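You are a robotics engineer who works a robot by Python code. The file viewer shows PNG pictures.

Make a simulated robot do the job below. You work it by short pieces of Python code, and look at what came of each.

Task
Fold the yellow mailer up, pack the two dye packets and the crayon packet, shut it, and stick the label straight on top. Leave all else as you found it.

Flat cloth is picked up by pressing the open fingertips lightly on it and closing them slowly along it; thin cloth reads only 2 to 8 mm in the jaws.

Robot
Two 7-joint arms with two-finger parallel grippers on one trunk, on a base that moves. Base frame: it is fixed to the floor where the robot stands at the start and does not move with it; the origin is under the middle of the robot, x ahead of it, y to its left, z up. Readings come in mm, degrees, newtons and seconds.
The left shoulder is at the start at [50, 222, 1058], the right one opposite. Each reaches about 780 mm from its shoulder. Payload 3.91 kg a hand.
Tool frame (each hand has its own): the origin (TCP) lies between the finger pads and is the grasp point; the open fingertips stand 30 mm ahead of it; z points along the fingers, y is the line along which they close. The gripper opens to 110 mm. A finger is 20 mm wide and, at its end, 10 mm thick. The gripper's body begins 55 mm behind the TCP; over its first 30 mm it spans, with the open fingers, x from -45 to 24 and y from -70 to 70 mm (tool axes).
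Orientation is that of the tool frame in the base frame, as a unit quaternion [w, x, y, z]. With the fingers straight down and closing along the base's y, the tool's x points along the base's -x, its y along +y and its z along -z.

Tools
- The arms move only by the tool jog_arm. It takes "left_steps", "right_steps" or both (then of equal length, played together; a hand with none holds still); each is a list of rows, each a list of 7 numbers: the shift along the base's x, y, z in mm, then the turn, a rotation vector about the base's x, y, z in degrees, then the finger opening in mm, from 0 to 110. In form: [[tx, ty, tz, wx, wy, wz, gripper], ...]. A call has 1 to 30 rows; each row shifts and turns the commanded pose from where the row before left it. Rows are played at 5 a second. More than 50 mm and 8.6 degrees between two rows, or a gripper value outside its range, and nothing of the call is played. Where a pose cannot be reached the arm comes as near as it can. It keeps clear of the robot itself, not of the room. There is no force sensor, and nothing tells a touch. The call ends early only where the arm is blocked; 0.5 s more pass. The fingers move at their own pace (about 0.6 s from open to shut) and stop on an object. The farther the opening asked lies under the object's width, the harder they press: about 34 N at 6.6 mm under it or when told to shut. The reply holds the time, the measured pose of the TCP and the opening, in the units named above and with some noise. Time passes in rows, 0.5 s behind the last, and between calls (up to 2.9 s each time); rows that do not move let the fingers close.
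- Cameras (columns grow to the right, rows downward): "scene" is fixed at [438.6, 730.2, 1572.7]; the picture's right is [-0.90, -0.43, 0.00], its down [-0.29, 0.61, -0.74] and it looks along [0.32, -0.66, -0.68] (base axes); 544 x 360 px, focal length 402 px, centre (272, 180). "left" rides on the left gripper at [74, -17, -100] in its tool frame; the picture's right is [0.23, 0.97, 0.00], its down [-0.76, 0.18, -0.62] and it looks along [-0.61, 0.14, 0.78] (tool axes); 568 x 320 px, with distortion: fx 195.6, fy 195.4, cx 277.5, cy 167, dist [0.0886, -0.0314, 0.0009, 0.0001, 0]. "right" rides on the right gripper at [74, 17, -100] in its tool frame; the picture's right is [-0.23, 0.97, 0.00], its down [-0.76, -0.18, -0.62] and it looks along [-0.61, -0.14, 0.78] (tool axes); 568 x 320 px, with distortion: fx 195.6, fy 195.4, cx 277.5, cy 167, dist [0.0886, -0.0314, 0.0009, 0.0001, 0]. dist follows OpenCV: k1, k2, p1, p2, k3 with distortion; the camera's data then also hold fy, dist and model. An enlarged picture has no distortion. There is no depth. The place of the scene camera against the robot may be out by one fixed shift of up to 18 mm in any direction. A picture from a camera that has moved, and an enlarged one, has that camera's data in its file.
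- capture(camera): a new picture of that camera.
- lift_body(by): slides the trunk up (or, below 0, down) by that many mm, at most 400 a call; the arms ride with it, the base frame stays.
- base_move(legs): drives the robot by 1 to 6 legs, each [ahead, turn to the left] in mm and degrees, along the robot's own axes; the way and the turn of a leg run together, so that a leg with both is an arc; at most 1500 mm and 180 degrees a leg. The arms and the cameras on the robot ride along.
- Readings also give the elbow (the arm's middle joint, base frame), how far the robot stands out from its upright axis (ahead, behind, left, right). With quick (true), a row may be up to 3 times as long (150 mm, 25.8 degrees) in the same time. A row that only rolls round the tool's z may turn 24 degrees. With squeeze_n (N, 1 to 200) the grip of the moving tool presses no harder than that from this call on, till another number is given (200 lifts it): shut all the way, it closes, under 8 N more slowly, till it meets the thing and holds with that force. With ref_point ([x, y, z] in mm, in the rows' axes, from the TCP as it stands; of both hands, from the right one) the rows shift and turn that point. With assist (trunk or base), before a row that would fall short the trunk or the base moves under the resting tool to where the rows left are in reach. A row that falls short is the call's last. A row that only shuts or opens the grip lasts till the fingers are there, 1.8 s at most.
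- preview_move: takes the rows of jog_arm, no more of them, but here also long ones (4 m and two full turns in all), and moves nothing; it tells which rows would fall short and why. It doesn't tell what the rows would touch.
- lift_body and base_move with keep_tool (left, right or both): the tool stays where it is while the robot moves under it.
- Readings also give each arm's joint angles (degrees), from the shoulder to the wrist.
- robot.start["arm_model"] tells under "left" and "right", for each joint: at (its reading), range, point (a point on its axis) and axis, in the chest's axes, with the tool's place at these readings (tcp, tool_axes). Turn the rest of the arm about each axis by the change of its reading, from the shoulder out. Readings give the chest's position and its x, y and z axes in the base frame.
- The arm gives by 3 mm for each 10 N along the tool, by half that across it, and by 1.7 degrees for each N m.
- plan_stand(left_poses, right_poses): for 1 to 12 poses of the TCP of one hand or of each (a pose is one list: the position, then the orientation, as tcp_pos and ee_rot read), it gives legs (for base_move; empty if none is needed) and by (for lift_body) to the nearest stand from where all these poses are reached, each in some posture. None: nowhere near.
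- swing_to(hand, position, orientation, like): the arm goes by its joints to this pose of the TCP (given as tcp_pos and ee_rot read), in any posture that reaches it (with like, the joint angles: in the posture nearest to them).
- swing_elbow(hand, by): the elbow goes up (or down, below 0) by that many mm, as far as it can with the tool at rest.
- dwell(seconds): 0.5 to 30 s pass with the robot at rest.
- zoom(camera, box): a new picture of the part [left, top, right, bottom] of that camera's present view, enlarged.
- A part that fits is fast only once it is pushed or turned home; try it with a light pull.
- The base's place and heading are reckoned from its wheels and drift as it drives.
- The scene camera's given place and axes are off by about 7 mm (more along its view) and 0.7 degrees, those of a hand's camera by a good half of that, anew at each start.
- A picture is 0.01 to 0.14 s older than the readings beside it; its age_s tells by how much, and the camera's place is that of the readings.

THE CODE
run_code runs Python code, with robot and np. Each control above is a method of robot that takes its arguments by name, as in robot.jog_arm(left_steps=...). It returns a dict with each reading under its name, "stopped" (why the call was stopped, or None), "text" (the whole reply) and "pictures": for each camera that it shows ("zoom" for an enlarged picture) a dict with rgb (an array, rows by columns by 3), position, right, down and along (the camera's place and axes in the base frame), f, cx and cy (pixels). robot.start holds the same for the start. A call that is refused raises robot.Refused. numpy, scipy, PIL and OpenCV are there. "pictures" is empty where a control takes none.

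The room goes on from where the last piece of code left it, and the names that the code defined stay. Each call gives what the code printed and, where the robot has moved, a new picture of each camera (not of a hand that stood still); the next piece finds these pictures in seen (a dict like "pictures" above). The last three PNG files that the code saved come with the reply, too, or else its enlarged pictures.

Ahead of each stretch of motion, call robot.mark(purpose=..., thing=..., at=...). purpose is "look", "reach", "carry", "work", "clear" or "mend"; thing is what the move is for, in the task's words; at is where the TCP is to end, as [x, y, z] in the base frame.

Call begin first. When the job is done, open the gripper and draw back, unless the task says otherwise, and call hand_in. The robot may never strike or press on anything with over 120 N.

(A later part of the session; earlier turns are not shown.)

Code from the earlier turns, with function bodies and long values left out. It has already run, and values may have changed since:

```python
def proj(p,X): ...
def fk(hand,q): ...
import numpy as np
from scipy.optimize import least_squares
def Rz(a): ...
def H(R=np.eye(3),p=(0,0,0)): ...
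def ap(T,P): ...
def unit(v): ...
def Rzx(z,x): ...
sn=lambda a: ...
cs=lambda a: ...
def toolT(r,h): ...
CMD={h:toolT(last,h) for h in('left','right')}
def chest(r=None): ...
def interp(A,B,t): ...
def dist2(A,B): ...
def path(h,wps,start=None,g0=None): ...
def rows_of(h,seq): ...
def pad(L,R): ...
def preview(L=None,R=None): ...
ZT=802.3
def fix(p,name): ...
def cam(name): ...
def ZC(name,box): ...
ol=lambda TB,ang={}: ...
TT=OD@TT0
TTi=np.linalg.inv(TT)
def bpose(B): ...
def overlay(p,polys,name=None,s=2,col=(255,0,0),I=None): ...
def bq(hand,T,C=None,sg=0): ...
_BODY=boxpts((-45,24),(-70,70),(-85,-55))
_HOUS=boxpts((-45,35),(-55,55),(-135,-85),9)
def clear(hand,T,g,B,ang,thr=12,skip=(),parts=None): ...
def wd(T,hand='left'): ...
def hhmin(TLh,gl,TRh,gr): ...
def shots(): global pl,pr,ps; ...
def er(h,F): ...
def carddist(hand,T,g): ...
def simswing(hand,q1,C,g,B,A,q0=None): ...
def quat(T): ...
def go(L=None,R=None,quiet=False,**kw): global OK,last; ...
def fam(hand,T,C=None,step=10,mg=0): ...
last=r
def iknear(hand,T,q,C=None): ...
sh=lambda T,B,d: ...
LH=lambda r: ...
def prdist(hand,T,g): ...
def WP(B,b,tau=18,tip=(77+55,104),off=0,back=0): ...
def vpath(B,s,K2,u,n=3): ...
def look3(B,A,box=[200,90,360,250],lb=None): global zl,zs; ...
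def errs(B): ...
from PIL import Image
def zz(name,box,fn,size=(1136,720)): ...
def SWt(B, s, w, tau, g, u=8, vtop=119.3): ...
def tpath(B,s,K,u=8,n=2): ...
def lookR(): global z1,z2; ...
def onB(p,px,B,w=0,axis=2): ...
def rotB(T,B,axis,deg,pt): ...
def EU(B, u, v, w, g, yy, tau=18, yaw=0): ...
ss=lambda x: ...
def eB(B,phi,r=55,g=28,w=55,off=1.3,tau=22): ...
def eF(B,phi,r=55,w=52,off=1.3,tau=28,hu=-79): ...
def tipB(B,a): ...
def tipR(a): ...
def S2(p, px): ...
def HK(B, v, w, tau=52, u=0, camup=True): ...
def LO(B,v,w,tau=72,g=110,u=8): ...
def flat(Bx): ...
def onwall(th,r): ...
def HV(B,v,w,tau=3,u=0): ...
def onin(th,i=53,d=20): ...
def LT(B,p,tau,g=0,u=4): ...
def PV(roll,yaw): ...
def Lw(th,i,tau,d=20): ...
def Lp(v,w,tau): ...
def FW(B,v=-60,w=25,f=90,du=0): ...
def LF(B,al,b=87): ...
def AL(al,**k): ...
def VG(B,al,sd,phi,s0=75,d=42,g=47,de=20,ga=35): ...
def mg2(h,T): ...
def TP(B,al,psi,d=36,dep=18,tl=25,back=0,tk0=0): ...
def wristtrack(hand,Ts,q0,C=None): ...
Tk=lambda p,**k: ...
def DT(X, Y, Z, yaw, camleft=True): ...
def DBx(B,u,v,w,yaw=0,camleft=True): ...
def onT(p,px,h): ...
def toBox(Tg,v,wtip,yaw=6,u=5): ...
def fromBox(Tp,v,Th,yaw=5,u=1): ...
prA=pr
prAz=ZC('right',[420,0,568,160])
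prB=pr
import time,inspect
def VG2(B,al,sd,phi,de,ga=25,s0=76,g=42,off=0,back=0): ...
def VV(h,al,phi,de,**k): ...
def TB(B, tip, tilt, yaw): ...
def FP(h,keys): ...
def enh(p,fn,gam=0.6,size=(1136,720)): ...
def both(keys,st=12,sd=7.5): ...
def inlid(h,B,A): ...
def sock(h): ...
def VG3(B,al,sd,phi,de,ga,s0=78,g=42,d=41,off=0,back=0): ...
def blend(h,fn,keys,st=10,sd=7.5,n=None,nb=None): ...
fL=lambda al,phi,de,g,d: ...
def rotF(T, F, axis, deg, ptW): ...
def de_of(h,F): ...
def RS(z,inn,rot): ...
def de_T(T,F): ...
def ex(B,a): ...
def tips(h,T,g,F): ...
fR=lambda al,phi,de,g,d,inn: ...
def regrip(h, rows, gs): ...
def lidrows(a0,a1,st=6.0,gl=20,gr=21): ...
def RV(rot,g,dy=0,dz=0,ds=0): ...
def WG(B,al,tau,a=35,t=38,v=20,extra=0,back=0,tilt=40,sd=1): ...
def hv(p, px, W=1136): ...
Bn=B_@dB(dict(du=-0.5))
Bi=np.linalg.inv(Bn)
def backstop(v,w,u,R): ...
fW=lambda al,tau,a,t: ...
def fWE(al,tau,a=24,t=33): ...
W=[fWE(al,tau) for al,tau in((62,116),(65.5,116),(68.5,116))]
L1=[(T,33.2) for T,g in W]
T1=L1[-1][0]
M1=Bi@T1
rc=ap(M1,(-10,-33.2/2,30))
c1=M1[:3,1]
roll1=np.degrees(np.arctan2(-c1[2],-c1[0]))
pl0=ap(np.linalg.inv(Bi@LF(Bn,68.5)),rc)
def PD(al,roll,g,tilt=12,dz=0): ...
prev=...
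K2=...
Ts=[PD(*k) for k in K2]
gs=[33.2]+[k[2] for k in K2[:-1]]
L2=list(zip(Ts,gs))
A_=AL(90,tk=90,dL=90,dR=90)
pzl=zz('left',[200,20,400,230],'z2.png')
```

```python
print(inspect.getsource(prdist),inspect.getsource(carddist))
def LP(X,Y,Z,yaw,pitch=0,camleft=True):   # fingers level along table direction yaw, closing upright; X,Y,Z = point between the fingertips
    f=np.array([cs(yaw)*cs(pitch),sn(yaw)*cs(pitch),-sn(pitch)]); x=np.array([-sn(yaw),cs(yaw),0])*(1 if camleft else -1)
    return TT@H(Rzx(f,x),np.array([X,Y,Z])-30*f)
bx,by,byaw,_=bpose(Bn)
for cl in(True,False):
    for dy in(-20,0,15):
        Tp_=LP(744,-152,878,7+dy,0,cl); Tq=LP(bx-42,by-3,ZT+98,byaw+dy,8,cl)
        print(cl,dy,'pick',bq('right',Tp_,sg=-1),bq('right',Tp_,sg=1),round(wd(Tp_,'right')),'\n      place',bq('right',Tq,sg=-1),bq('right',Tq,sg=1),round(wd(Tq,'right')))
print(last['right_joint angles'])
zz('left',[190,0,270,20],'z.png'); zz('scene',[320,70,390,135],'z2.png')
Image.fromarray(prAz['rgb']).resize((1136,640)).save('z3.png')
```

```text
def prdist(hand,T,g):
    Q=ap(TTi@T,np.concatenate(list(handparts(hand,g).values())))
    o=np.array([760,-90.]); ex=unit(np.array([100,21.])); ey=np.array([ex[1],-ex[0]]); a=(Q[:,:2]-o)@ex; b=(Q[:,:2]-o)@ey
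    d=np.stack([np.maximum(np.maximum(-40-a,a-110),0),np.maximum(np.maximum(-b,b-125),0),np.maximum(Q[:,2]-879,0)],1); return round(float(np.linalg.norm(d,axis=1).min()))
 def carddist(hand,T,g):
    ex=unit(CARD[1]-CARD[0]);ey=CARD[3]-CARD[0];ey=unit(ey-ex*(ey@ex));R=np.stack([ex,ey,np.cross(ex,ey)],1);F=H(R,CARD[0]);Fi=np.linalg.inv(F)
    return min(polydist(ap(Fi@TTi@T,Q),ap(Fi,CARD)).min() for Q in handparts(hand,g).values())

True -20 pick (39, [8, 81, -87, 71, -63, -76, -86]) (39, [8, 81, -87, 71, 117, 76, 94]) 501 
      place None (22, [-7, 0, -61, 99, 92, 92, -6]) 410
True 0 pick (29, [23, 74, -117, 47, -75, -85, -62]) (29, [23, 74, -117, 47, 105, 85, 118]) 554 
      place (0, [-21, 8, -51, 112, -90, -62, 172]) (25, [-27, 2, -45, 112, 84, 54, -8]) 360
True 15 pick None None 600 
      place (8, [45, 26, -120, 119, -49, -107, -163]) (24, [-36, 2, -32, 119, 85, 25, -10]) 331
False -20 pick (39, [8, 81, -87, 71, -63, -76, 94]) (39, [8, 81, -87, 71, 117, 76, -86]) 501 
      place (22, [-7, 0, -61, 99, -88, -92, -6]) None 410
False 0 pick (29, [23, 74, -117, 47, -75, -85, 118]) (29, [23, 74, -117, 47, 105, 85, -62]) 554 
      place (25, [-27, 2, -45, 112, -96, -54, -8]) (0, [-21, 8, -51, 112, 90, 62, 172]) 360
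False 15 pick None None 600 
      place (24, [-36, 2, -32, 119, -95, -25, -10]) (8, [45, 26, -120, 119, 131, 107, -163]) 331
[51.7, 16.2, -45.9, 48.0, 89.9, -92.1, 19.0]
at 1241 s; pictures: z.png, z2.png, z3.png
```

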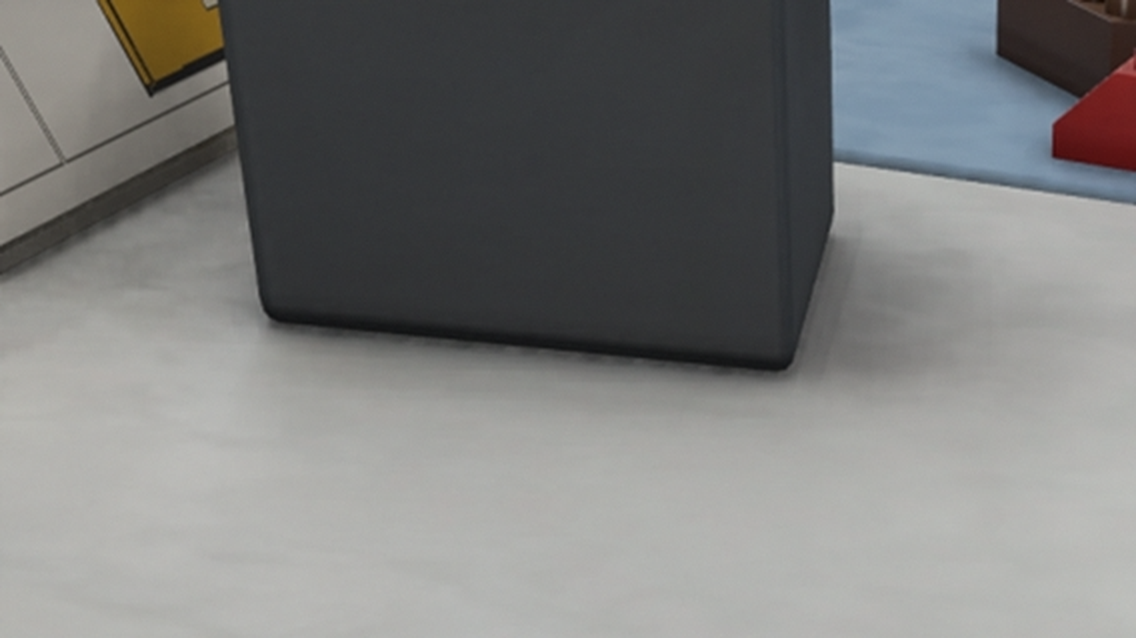

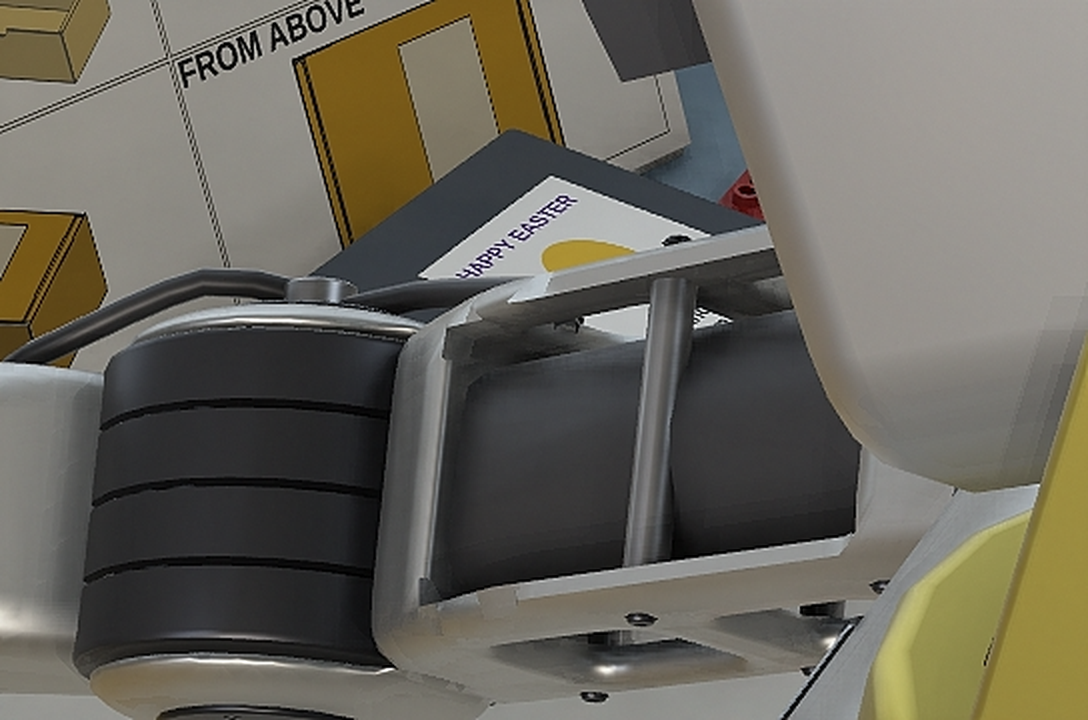

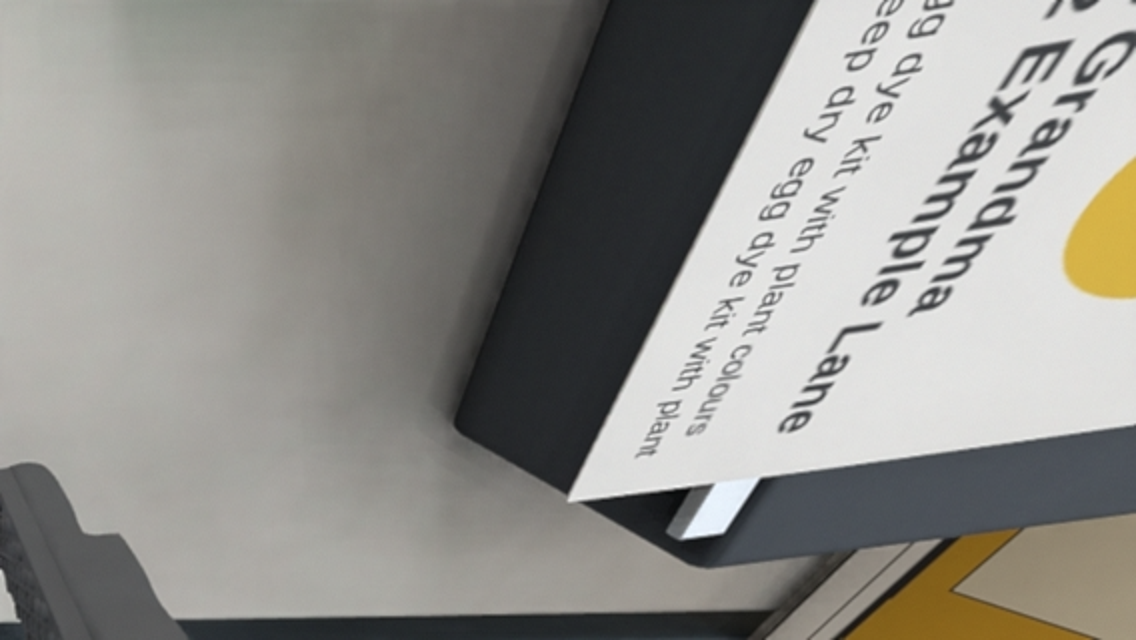

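```python
pose=lambda T:[float(a) for a in T[:3,3]]+quat(T)
Tp_=LP(744,-152,878,7); Tq=LP(bx-42,by-3,ZT+98,byaw,8); Tpre=LP(700,-152,882,2)
for nm,ps_ in(('pick',[Tp_]),('place',[Tq]),('both',[Tpre,Tp_,Tq])):
    r=robot.plan_stand(right_poses=[pose(T) for T in ps_]); print(nm,r['text'][:300])
fam('right',Tq,step=8,mg=5); print(); fam('right',Tp_,step=8,mg=5)
```

```text
pick legs: []
by: -200.0
place legs: []
by: -200.0
both legs: []
by: -200.0
12 [-37, -10, -34, 112, 69, 37, -2] [-112, -157, -242]
7 [-41, -16, -30, 112, 61, 31, 3] [-121, -131, -226]
6 [26, 21, -99, 112, 122, 109, 5] [172, -308, -258]
12 [19, 21, -92, 112, 116, 103, 1] [142, -311, -269]
18 [12, 21, -84, 112, 112, 97, -2] [111, -310, -278]
24 [5, 20, -77, 112, 107, 90, -4] [80, -305, -285]
31 [-2, 18, -71, 112, 103, 84, -6] [49, -297, -289]
31 [-8, 16, -64, 112, 99, 77, -7] [19, -285, -290]
31 [-14, 12, -58, 112, 95, 70, -8] [-10, -270, -288]
31 [-19, 9, -53, 112, 91, 64, -8] [-36, -251, -284]
27 [-24, 4, -47, 112, 86, 57, -8] [-60, -231, -277]
22 [-29, 0, -43, 112, 81, 50, -7] [-81, -208, -268]
17 [-33, -5, -38, 112, 76, 44, -5] [-98, -183, -256]

26 [-26, 44, 32, 47, -9, 56, 145] [-25, -436, -194]
22 [-23, 41, 38, 47, -19, 57, 149] [-21, -428, -204]
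5 [157, 139, -142, 47, -19, 57, 149] [-21, -428, -204]
11 [-21, 39, 44, 47, 152, -58, -27] [-16, -420, -213]
19 [-21, 39, 44, 47, -28, 58, 153] [-16, -420, -213]
5 [159, 141, -136, 47, 152, -58, -27] [-16, -420, -213]
5 [159, 141, -136, 47, -28, 58, 153] [-16, -420, -213]
20 [-18, 37, 49, 47, 143, -60, -24] [-8, -413, -222]
16 [-18, 37, 49, 47, -37, 60, 156] [-8, -413, -222]
29 [-15, 35, 55, 47, 134, -62, -21] [1, -406, -230]
13 [-15, 35, 55, 47, -46, 62, 159] [1, -406, -230]
37 [-12, 33, 61, 47, 126, -64, -19] [11, -400, -236]
11 [-12, 33, 61, 47, -54, 64, 161] [11, -400, -236]
44 [-8, 32, 66, 47, 118, -67, -17] [22, -395, -242]
9 [-8, 32, 66, 47, -62, 67, 163] [22, -395, -242]
44 [-5, 31, 72, 47, 110, -70, -16] [35, -391, -246]
7 [-5, 31, 72, 47, -70, 70, 164] [35, -391, -246]
41 [-2, 30, 77, 47, 102, -73, -15] [48, -388, -248]
6 [-2, 30, 77, 47, -78, 73, 165] [48, -388, -248]
38 [2, 29, 83, 47, 95, -76, -14] [61, -386, -249]
6 [2, 29, 83, 47, -85, 76, 166] [61, -386, -249]
35 [6, 29, 89, 47, 88, -79, -14] [74, -385, -249]
6 [6, 29, 89, 47, -92, 79, 166] [74, -385, -249]
32 [9, 29, 94, 47, 80, -83, -15] [88, -385, -247]
6 [9, 29, 94, 47, -100, 83, 165] [88, -385, -247]
29 [13, 30, 100, 47, 73, -86, -15] [101, -387, -244]
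7 [13, 30, 100, 47, -107, 86, 165] [101, -387, -244]
26 [16, 30, 106, 47, 66, -89, -17] [113, -389, -239]
8 [16, 30, 106, 47, -114, 89, 163] [113, -389, -239]
23 [20, 31, 111, 47, 59, -92, -18] [125, -393, -233]
10 [20, 31, 111, 47, -121, 92, 162] [125, -393, -233]
20 [23, 33, 117, 47, 51, -94, -20] [135, -398, -226]
11 [23, 33, 117, 47, -129, 94, 160] [135, -398, -226]
18 [26, 34, 122, 47, 44, -97, -22] [145, -403, -217]
14 [26, 34, 122, 47, -136, 97, 158] [145, -403, -217]
16 [29, 36, 128, 47, 36, -99, -25] [152, -410, -208]
16 [29, 36, 128, 47, -144, 99, 155] [152, -410, -208]
13 [32, 38, 134, 47, 28, -100, -27] [159, -417, -198]
12 [32, 38, 134, 47, -152, 100, 153] [159, -417, -198]
7 [35, 40, 139, 47, 20, -102, -30] [163, -424, -188]
10 [34, 72, -136, 47, -66, -89, -60] [97, -500, -97]
10 [34, 72, -136, 47, 114, 89, 120] [97, -500, -97]
25 [25, 73, -121, 47, -73, -86, -61] [84, -503, -96]
25 [25, 73, -121, 47, 107, 86, 119] [84, -503, -96]
32 [15, 75, -104, 47, -80, -83, -62] [71, -504, -95]
32 [15, 75, -104, 47, 100, 83, 118] [71, -504, -95]
35 [3, 75, -85, 47, -87, -80, -63] [57, -504, -96]
35 [3, 75, -85, 47, 93, 80, 117] [57, -504, -96]
38 [-8, 74, -67, 47, -95, -76, -62] [44, -503, -99]
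38 [-8, 74, -67, 47, 85, 76, 118] [44, -503, -99]
41 [-17, 73, -50, 47, -102, -73, -62] [31, -501, -103]
41 [-17, 73, -50, 47, 78, 73, 118] [31, -501, -103]
7 [163, 107, 130, 47, -102, -73, -62] [31, -501, -103]
7 [163, 107, 130, 47, 78, 73, 118] [31, -501, -103]
41 [-24, 70, -37, 47, -110, -70, -61] [19, -498, -109]
41 [-24, 70, -37, 47, 70, 70, 119] [19, -498, -109]
37 [-29, 68, -25, 47, -118, -67, -60] [8, -494, -115]
37 [-29, 68, -25, 47, 62, 67, 120] [8, -494, -115]
34 [-31, 65, -15, 47, -126, -64, -58] [-2, -489, -123]
34 [-31, 65, -15, 47, 54, 64, 122] [-2, -489, -123]
29 [-33, 62, -7, 47, -134, -62, -56] [-11, -483, -132]
33 [-33, 62, -7, 47, 46, 62, 124] [-11, -483, -132]
21 [-33, 59, 1, 47, -143, -60, -53] [-17, -476, -141]
33 [-33, 59, 1, 47, 37, 60, 127] [-17, -476, -141]
12 [-32, 55, 8, 47, -152, -58, -50] [-23, -469, -151]
33 [-32, 55, 8, 47, 28, 58, 130] [-23, -469, -151]
34 [-31, 52, 14, 47, 19, 57, 134] [-26, -461, -162]
34 [-30, 49, 21, 47, 10, 56, 138] [-28, -453, -172]
30 [-28, 47, 27, 47, 0, 56, 141] [-28, -444, -183]
at 1241 s; pictures: scene
```

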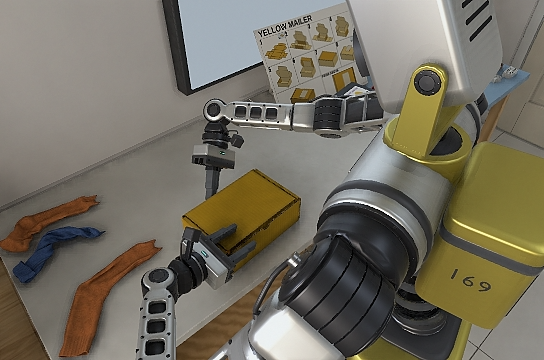

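```python
def pv(h,Ts,g=20): 
    r=robot.preview_move(**{h+'_steps':rows_of(h,[(T,g) for T in Ts])}); print(r['text'])
pv('right',[Tp_]); pv('right',[Tq])
Tq2=sh(Tq,Bn,[60,0,0]); pv('right',[Tq2])
for dz in(-100,-200):
    C=chest().copy(); C[2,3]+=dz
    print(dz,bq('right',Tp_,C,1),bq('right',Tq,C,1))
```

```text
every row is in reach
every row is in reach
every row is in reach
-100 (34, [-14, 97, -71, 71, 98, 81, 114]) (14, [-34, -8, -46, 129, 89, 46, -32])
-200 (28, [-18, 115, -75, 85, 105, 87, 119]) (3, [-30, -17, -56, 141, 96, 54, -59])
at 1241 s; pictures: scene
```

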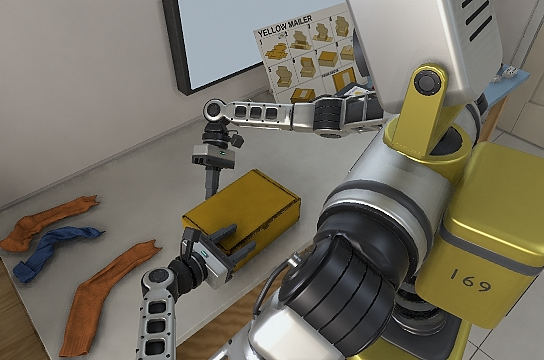

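```python
print(np.abs(_BODY).max(0),_BODY.min(0),np.abs(_HOUS).max(0),_HOUS.min(0))
Ac_=AL(90,tk=90,dL=90,dR=90)
def LT(B,tip,tilt,yaw=0):   # left hand, fingers toward -v, dipped by tilt below level, closing along u; tip = middle of the fingertips' ends
    R=Rz(yaw)@Rzx(np.array([0,-cs(tilt),-sn(tilt)]),np.array([0,-sn(tilt),cs(tilt)])); return B@H(R,np.array(tip,float)-30*R[:,2])
LW=LT(Bn,(30,85,135),45)
for T in(LW,LT(Bn,(45,0,88),45),LT(Bn,(0,0,88),45),LT(Bn,(-45,0,88),45),LT(Bn,(45,0,88),35),LT(Bn,(-45,0,88),35)): print(bq('left',T,sg=-1))
Lr=path('left',[(sh(CMD['left'],Bn,[0,2,9]),50,9),(sh(interp(CMD['left'],LW,0.2),Bn,[-8,0,20]),42,22),(LW,12,25)])
print([round(g) for T,g in Lr]); print([clear('left',T,g,Bn,Ac_,6) for T,g in Lr])
Rr=path('right',[(sh(CMD['right'],Bn,[12,-8,14]),0,20),(sh(CMD['right'],Bn,[20,-110,110]),36,45)])
Tpre=LP(665,-160,915,4,3); qpre=bq('right',Tpre,sg=1); print(qpre)
q0=iknear('right',Rr[-1][0],last['right_joint angles']); print(q0.round())
qg=iknear('right',Tpre,[-17,73,-50,60,78,73,118]); print(qg.round())
simswing('right',qg,chest(),36,Bn,Ac_,q0=q0)
for s in np.linspace(0,1,11):
    p,R_,pts,_=fk('right',q0+(qg-q0)*s); print(prdist('right',chest()@H(R_,p),36),end=' ')
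```

```text
[45. 70. 85.] [-45. -70. -85.] [ 45.  55. 135.] [ -45.  -55. -135.]
(28, [89, 33, -111, 90, 135, -43, 108])
(25, [84, 17, -115, 79, 138, -35, 108])
(29, [86, 22, -117, 92, 130, -28, 117])
(27, [86, 25, -119, 103, 117, -22, 130])
(32, [69, 22, -97, 77, 131, -42, 102])
(34, [76, 31, -111, 101, 130, -24, 109])
[50, 50, 46, 42, 34, 27, 20, 12]
[[('f-', 'lid', 5)], [], [], [], [], [], [], []]
(19, [-46, 88, -49, 69, 101, 89, 110])
[  58.   33.  -45.   60.  102. -104.   24.]
[-10.  89. -87.  69. 102.  90. 111.]
0.0 [795. 376. 989.] low 947 card 224 []
0.1 [819. 356. 915.] low 873 card 185 []
0.2 [837. 313. 845.] low 803 card 153 [('f+', 'table', 25), ('f-', 'table', 1)]
0.3 [844. 252. 785.] low 744 card 125 [('f+', 'table', -35), ('f-', 'table', -59), ('body', 'table', -21), ('hous', 'table', 11)]
0.4 [838. 177. 742.] low 701 card 74 [('f+', 'table', -76), ('f-', 'table', -102), ('body', 'table', -61), ('hous', 'table', -28), ('wrist', 'table', 26), ('cam', 'table', 21)]
0.5 [820.  97. 721.] low 679 card 77 [('f+', 'table', -94), ('f-', 'table', -123), ('body', 'table', -86), ('hous', 'table', -53), ('wrist', 'table', -4), ('cam', 'table', -10)]
0.6 [792.  19. 722.] low 681 card 118 [('f+', 'table', -87), ('f-', 'table', -121), ('body', 'table', -94), ('hous', 'table', -63), ('wrist', 'table', -20), ('cam', 'table', -21)]
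0.7 [756. -50. 746.] low 706 card 130 [('f+', 'table', -58), ('f-', 'table', -96), ('body', 'table', -86), ('hous', 'table', -58), ('wrist', 'table', -20), ('cam', 'table', -13)]
0.8 [ 717. -105.  790.] low 745 card 156 [('f+', 'table', -8), ('f-', 'table', -50), ('body', 'table', -58), ('hous', 'table', -33), ('wrist', 'table', -4), ('cam', 'table', 15)]
0.9 [ 676. -142.  848.] low 790 card 206 [('f-', 'table', 12), ('body', 'table', -12), ('hous', 'table', 9), ('wrist', 'table', 28)]
1.0 [ 635. -162.  917.] low 850 card 255 []
363 294 228 176 133 99 56 2 0 16 68
at 1241 s; pictures: none, as the robot has not moved
```

```python
LPr=lambda X,Y,Z,yaw,pitch=0:LP(X,Y,Z,yaw,pitch,False)
Tpre=LPr(672,-158,925,3,12)
Ta=sh(CMD['right'],Bn,[12,-8,14])
Tm1=TT@H(Rzx(unit(np.array([0,0.1,-1.])),unit(np.array([-0.75,-0.65,-0.065]))),np.array([745,300,960.]))
Tm2=LPr(700,60,925,-15,58)
Rr=path('right',[(Ta,0,20),(Tm1,20,45,8.4),(Tm2,36,48,8.4),(Tpre,36,45,8.4)])
print(len(Rr))
for T,g in Rr[::2]: print(ap(TTi@T,(0,0,30)).round(),clear('right',T,g,Bn,Ac_,20),round(carddist('right',T,g)),prdist('right',T,g),round(wd(T,'right')),bq('right',T,sg=-1))
preview(None,Rr)
```

```text
21
[758. 497. 866.] [('f+', 'B', 6), ('f+', 'lid', 8), ('f-', 'B', 6), ('f-', 'lid', 12)] 282 407 553 (24, [73, 22, -100, 47, 139, -75, 10])
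[761. 466. 880.] [('f+', 'B', 6), ('f+', 'lid', 6), ('f-', 'B', 6), ('f-', 'lid', 6)] 283 407 533 (30, [77, 28, -102, 58, 133, -72, 12])
[754. 412. 895.] [('f+', 'B', 16), ('f+', 'lid', 16), ('f-', 'B', 8), ('f-', 'lid', 8)] 296 388 484 (30, [91, 37, -117, 77, 129, -64, 13])
[749. 357. 912.] [] 285 360 434 (25, [100, 46, -122, 93, 114, -61, 17])
[745. 303. 930.] [] 280 333 382 (34, [98, 58, -113, 107, 92, -68, 21])
[730. 221. 927.] [] 258 283 330 (24, [85, 75, -100, 119, 73, -75, 11])
[715. 140. 926.] [] 241 218 290 (15, [-28, 127, -12, 129, 58, -36, 23])
[700.  60. 925.] [] 247 152 278 (12, [-23, 132, -38, 131, 4, -29, 56])
[693. -13. 924.] [] 254 93 310 (20, [-24, 126, -58, 124, -46, -46, 89])
[683. -86. 924.] [] 261 54 383 (33, [-21, 113, -72, 106, -68, -64, 99])
[ 672. -158.  925.] [] 256 67 478 (34, [21, 98, -112, 79, -85, -76, 109])
preview 21 rows: every row is in reach
at 1241 s; pictures: scene
```

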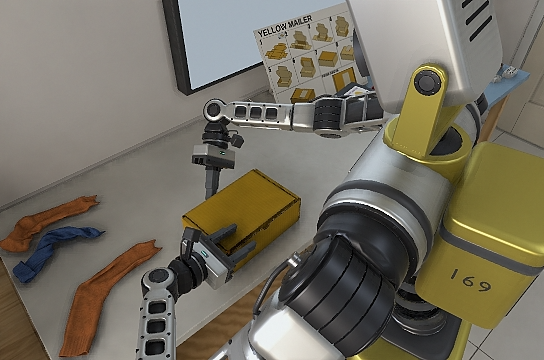

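```python
Ta=sh(CMD['right'],Bn,[20,-14,16])
Tm1=TT@H(Rzx(unit(np.array([0,0.1,-1.])),unit(np.array([-0.75,-0.65,-0.065]))),np.array([772,290,945.]))
Tm2=LPr(712,55,905,-15,58)
Rr=path('right',[(Ta,0,30),(Tm1,0,45,8.4),(Tm2,36,48,8.4),(Tpre,36,45,8.4)])
Rr=[(T,g if g==0 or g>3 else 0) for T,g in Rr]
print(len(Rr),[min([c[2] for c in clear('right',T,g,Bn,Ac_,40)]+[40]) for T,g in Rr],min(prdist('right',T,g) for T,g in Rr),min(round(hhmin(a[0],a[1],b[0],b[1])) for a,b in zip(*pad(Lr,Rr)[:2])))
r=robot.preview_move(left_steps=rows_of('left',pad(Lr,Rr)[0]),right_steps=rows_of('right',Rr)); print(r['text'])
if 'every row' in r['text']:
    robot.mark(purpose='reach',thing='label',at=Tpre[:3,3].round().tolist())
    go(Lr,Rr); shots()
```

```text
20 [19, 16, 14, 14, 17, 24, 40, 40, 40, 40, 40, 40, 40, 40, 40, 40, 40, 40, 40, 40] 48 141
every row is in reach
left tcp [854.2 274.3 959.4] err [ 0.2 -0.9  0.6] rot err [-0.  -0.1 -0. ] grip 11.3 q [62.9, 34.4, -74.4, 89.9, 104.8, -61.5, 121.7]
right tcp [ 537.6 -389.5  930. ] err [ 3.3 -0.  -0.3] rot err [ 0.  -0.1  0.5] grip 36.0 q [89.9, 117.3, -145.8, 78.4, -120.5, -50.6, 116.2]
t 1245.5 chest [409.5, 301.9, 1215.4] stopped None
at 1245 s; pictures: scene, right, left, s.png, l.png, r.png
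```

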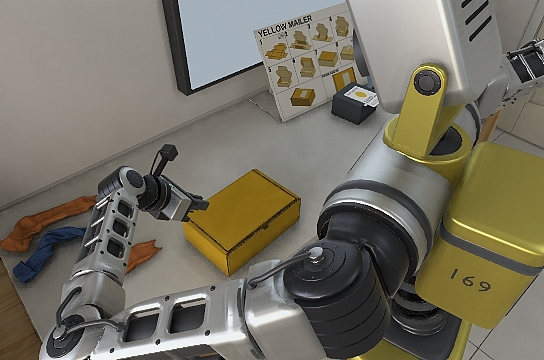

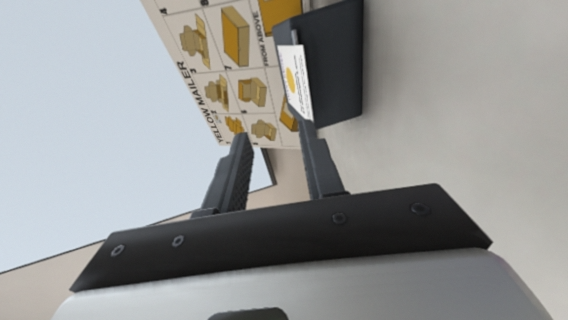

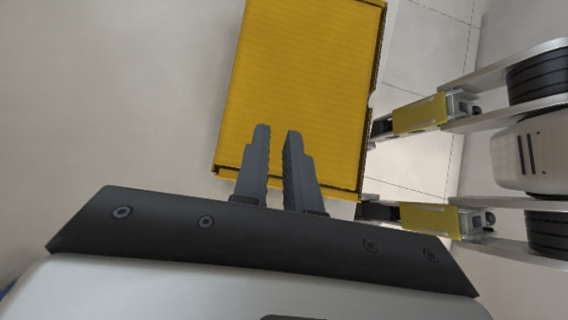

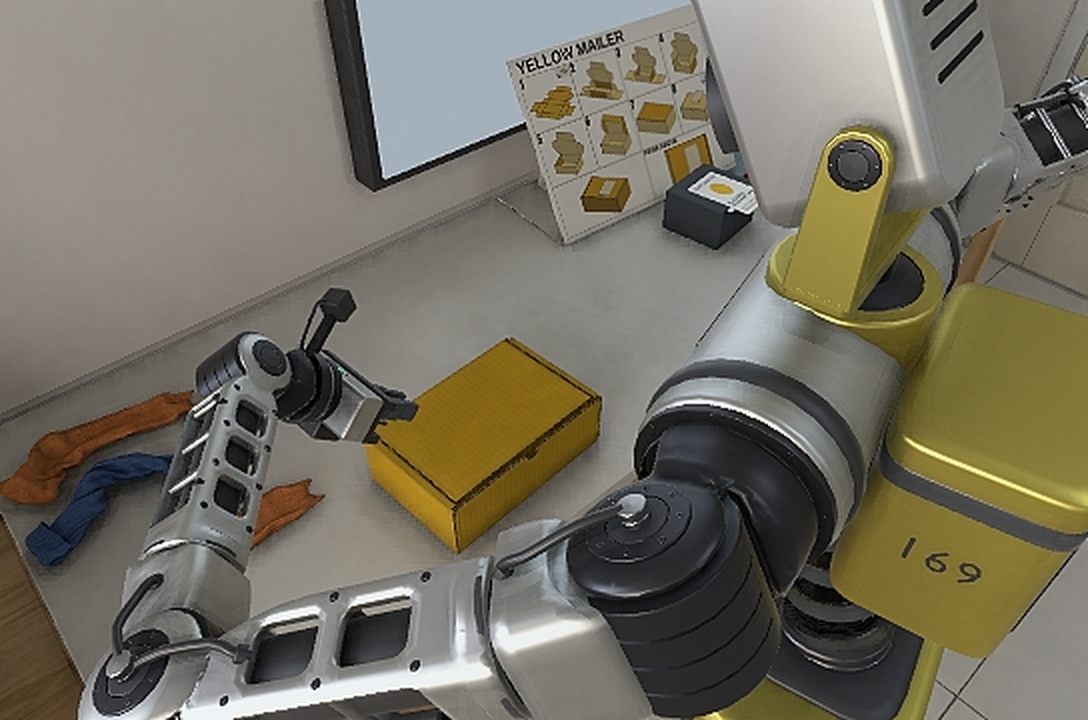

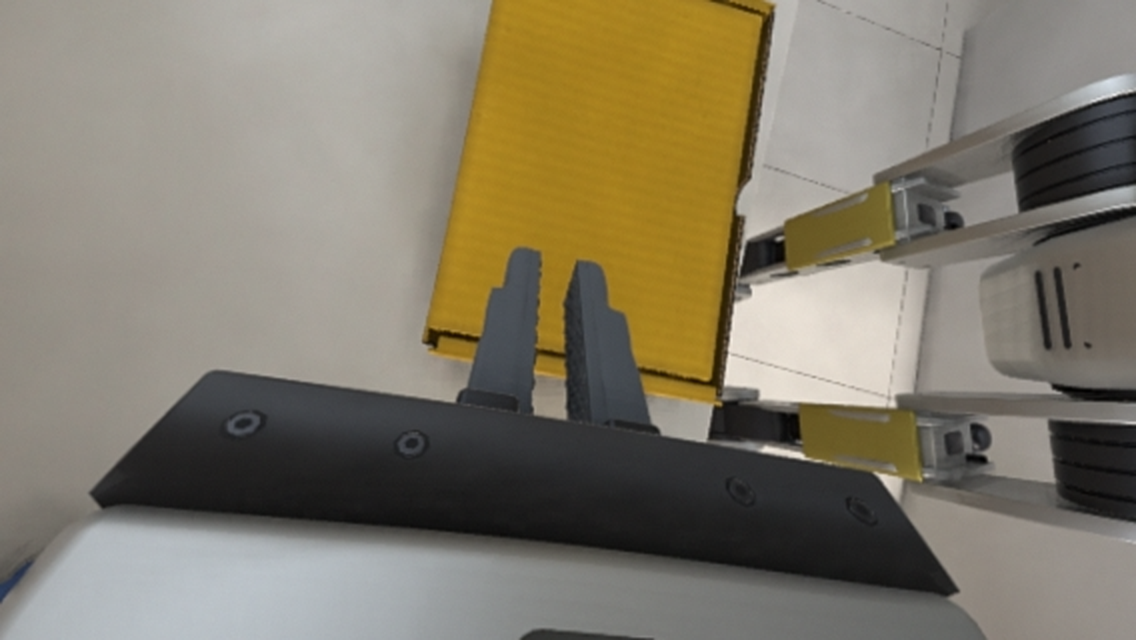

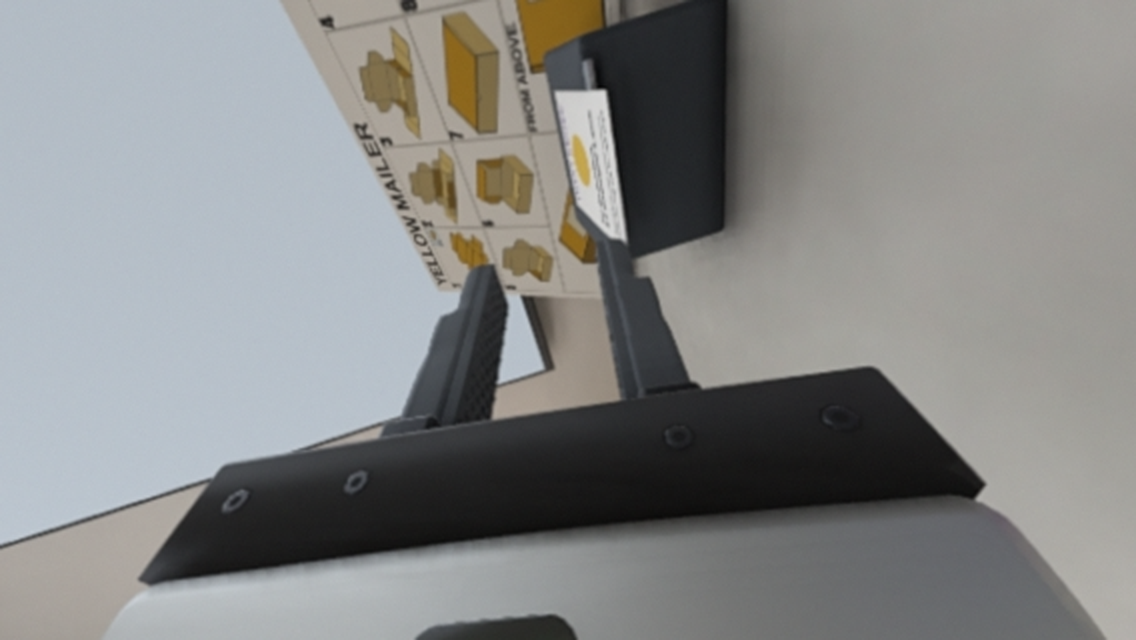

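```python
pLr=zz('right',[255,15,375,135],'z.png'); pLs=zz('scene',[325,75,385,130],'z2.png'); print(pLr['rgb'].shape,pLs['rgb'].shape)
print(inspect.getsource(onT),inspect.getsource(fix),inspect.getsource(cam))
Image.fromarray(prB['rgb']).resize((1136,640)).save('z3.png')
```

```text
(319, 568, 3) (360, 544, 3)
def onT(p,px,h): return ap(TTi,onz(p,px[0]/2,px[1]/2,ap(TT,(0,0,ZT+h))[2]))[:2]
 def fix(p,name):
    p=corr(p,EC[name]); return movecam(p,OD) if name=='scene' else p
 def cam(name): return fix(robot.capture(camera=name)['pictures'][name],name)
at 1245 s; pictures: z.png, z2.png, z3.png
```

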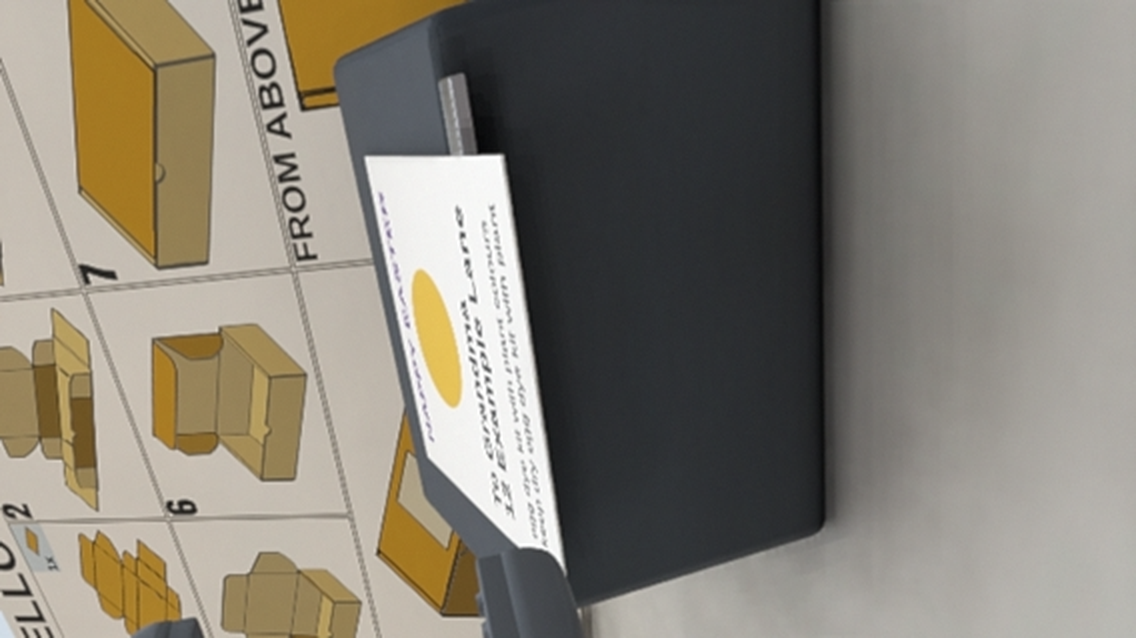

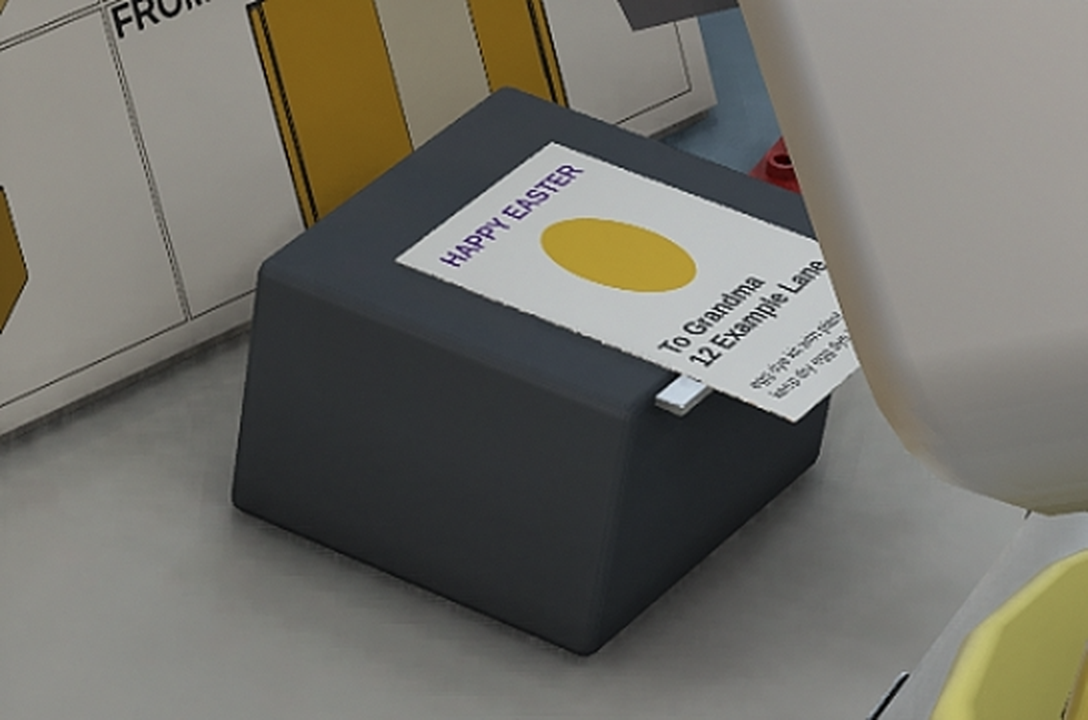

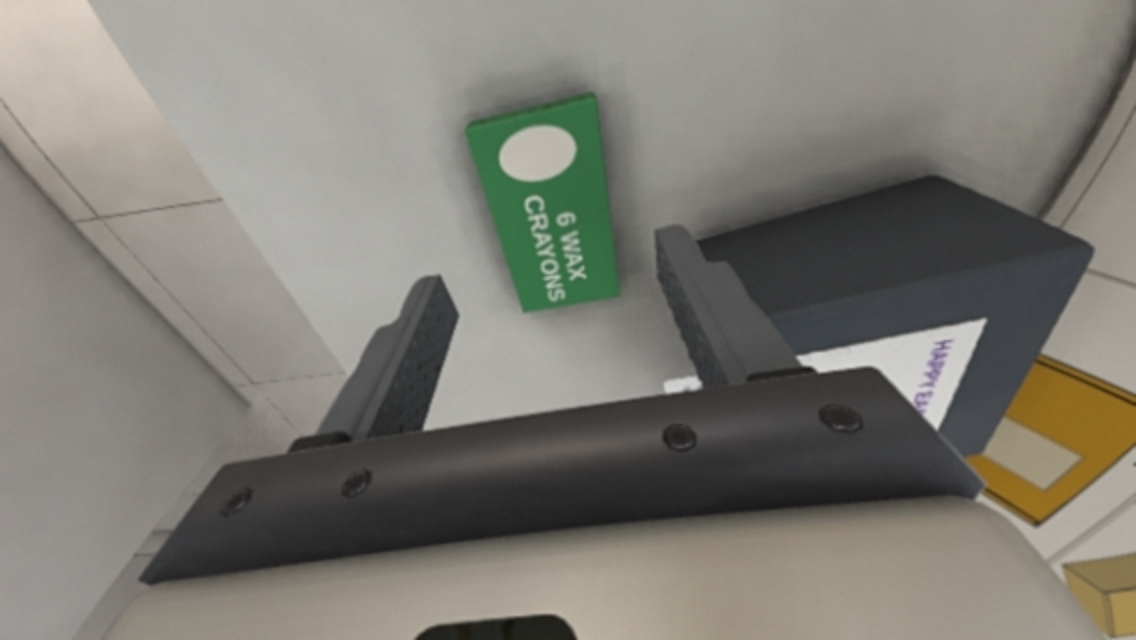

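```python
def labpts(x):  # X,Y,Z of near-end middle, yaw, length, width (table frame) -> nl,nr,fr,fl
    F=TT@H(Rz(x[3]),x[:3]); return dict(zip(('nl','nr','fr','fl'),ap(F,[(0,x[5]/2,0),(0,-x[5]/2,0),(x[4],-x[5]/2,0),(x[4],x[5]/2,0)])))
lo=[(pLr,(504,154),'nr',5),(pLr,(365,156),'fr',5),(pLr,(428,459),'fl',5),(prA,(971,242),'nr',1),(prB,(987,319),'fl',1),(prB,(664,380),'nl',1),(pLs,(396,261),'fl',9),(pLs,(553,142),'fr',9),(pLs,(796,422),'nl',9)]
def res(x):
    P=labpts(x); return np.concatenate([(proj(p,P[k])*2-np.array(px))/(s**0.75) for p,px,k,s in lo])
s_=least_squares(res,[729,-153,878,7,115,76]); LB=s_.x; print(LB.round(1),s_.fun.round(1))
lo_=lo; lo=lo[:6]; s2=least_squares(res,LB); print(s2.x.round(1),s2.fun.round(1)); lo=lo_
Fb=np.linalg.inv(TT@H(Rz(LB[3]),LB[:3]))
def hit(p,px,Fi,ax=2,val=0): return onB(p,np.array(px)/2,np.linalg.inv(Fi),val,ax)
print('bar ends',hit(pLr,(464,73),Fb,2,-1).round(1),hit(pLs,(678,408),Fb,2,-1).round(1),hit(pLs,(655,398),Fb,2,-1).round(1))
overlay(pLr,[list(labpts(LB).values())],'z.png'); overlay(pLs,[list(labpts(LB).values())],'z2.png')
```

```text
[ 734.9 -156.8  875.6    8.1  114.7   75.5] [-2.1  0.8 -0.2 -1.3 -0.4 -2.6  0.2 -0.2 -0.5 -1.9 -0.7  0.3  0.2 -0.2  0.3  0.4  0.5 -0.5]
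[ 734.9 -156.9  875.6    8.1  114.6   75.5] [-2.2  0.8 -0.2 -1.2 -0.5 -2.6  0.2 -0.1 -0.6 -1.8 -0.7  0.4]
bar ends [ 15.3 -49.7  -1. ] [25.7 50.7 -1. ] [32.3 50.4 -1. ]
at 1245 s; pictures: z.png, z2.png
```

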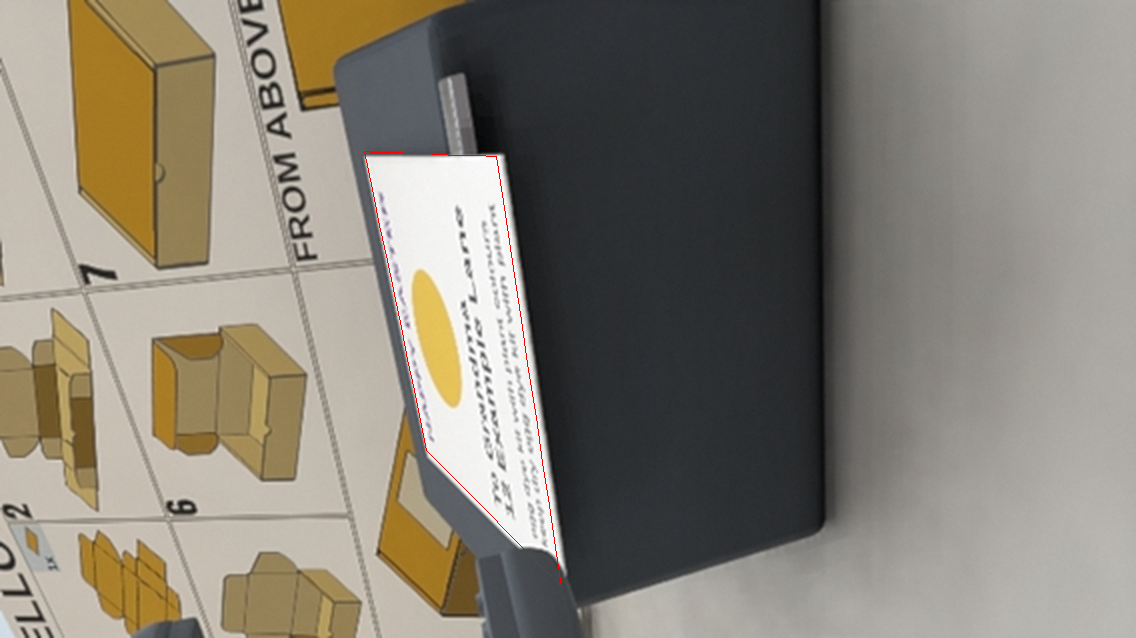

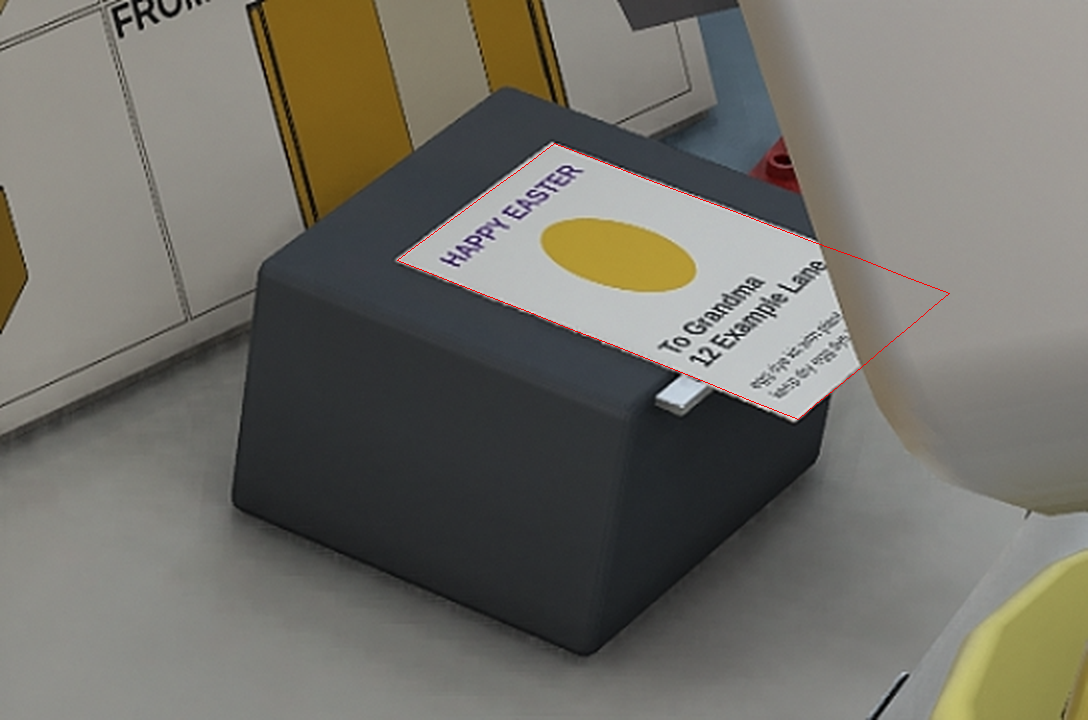

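```python
def atlab(d,dz,pitch=2.5,yaw=4): return LPr(LB[0]+d*cs(LB[3]),LB[1]+d*sn(LB[3]),LB[2]+dz,yaw,pitch)
Tg=atlab(15,3.5)
Rr=path('right',[(atlab(-22,7,4),28,24),(Tg,28,13)]); Rr=[(T,28) for T,g in Rr]
for T,g in Rr: print(clear('right',T,g,Bn,Ac_,15),end=' ')
r=robot.preview_move(right_steps=rows_of('right',Rr)); print(r['text'])
if 'every row' in r['text']:
    robot.mark(purpose='reach',thing='label',at=Tg[:3,3].round().tolist())
    go(None,Rr); shots(); pLr=ZC('right',[215,40,365,200]); overlay(pLr,[list(labpts(LB).values())],'z.png')
```

```text
[] [] [] [('body', 'table', 14)] [('body', 'table', 12)] [('body', 'table', 11)] every row is in reach
left tcp [854.1 274.2 959.6] err [ 0.1 -1.   0.8] rot err [-0.  -0.1 -0. ] grip 11.3 q [63.8, 34.6, -75.3, 90.1, 105.6, -61.1, 121.8]
right tcp [ 608.5 -418.3  880.2] err [ 1.8 -2.   0.8] rot err [-0.1 -0.1  0.2] grip 28.1 q [17.9, 78.6, -103.6, 53.1, -80.2, -77.7, 114.6]
t 1249.6 chest [410.2, 302.6, 1212.1] stopped None
at 1250 s; pictures: scene, right, l.png, r.png, z.png
```

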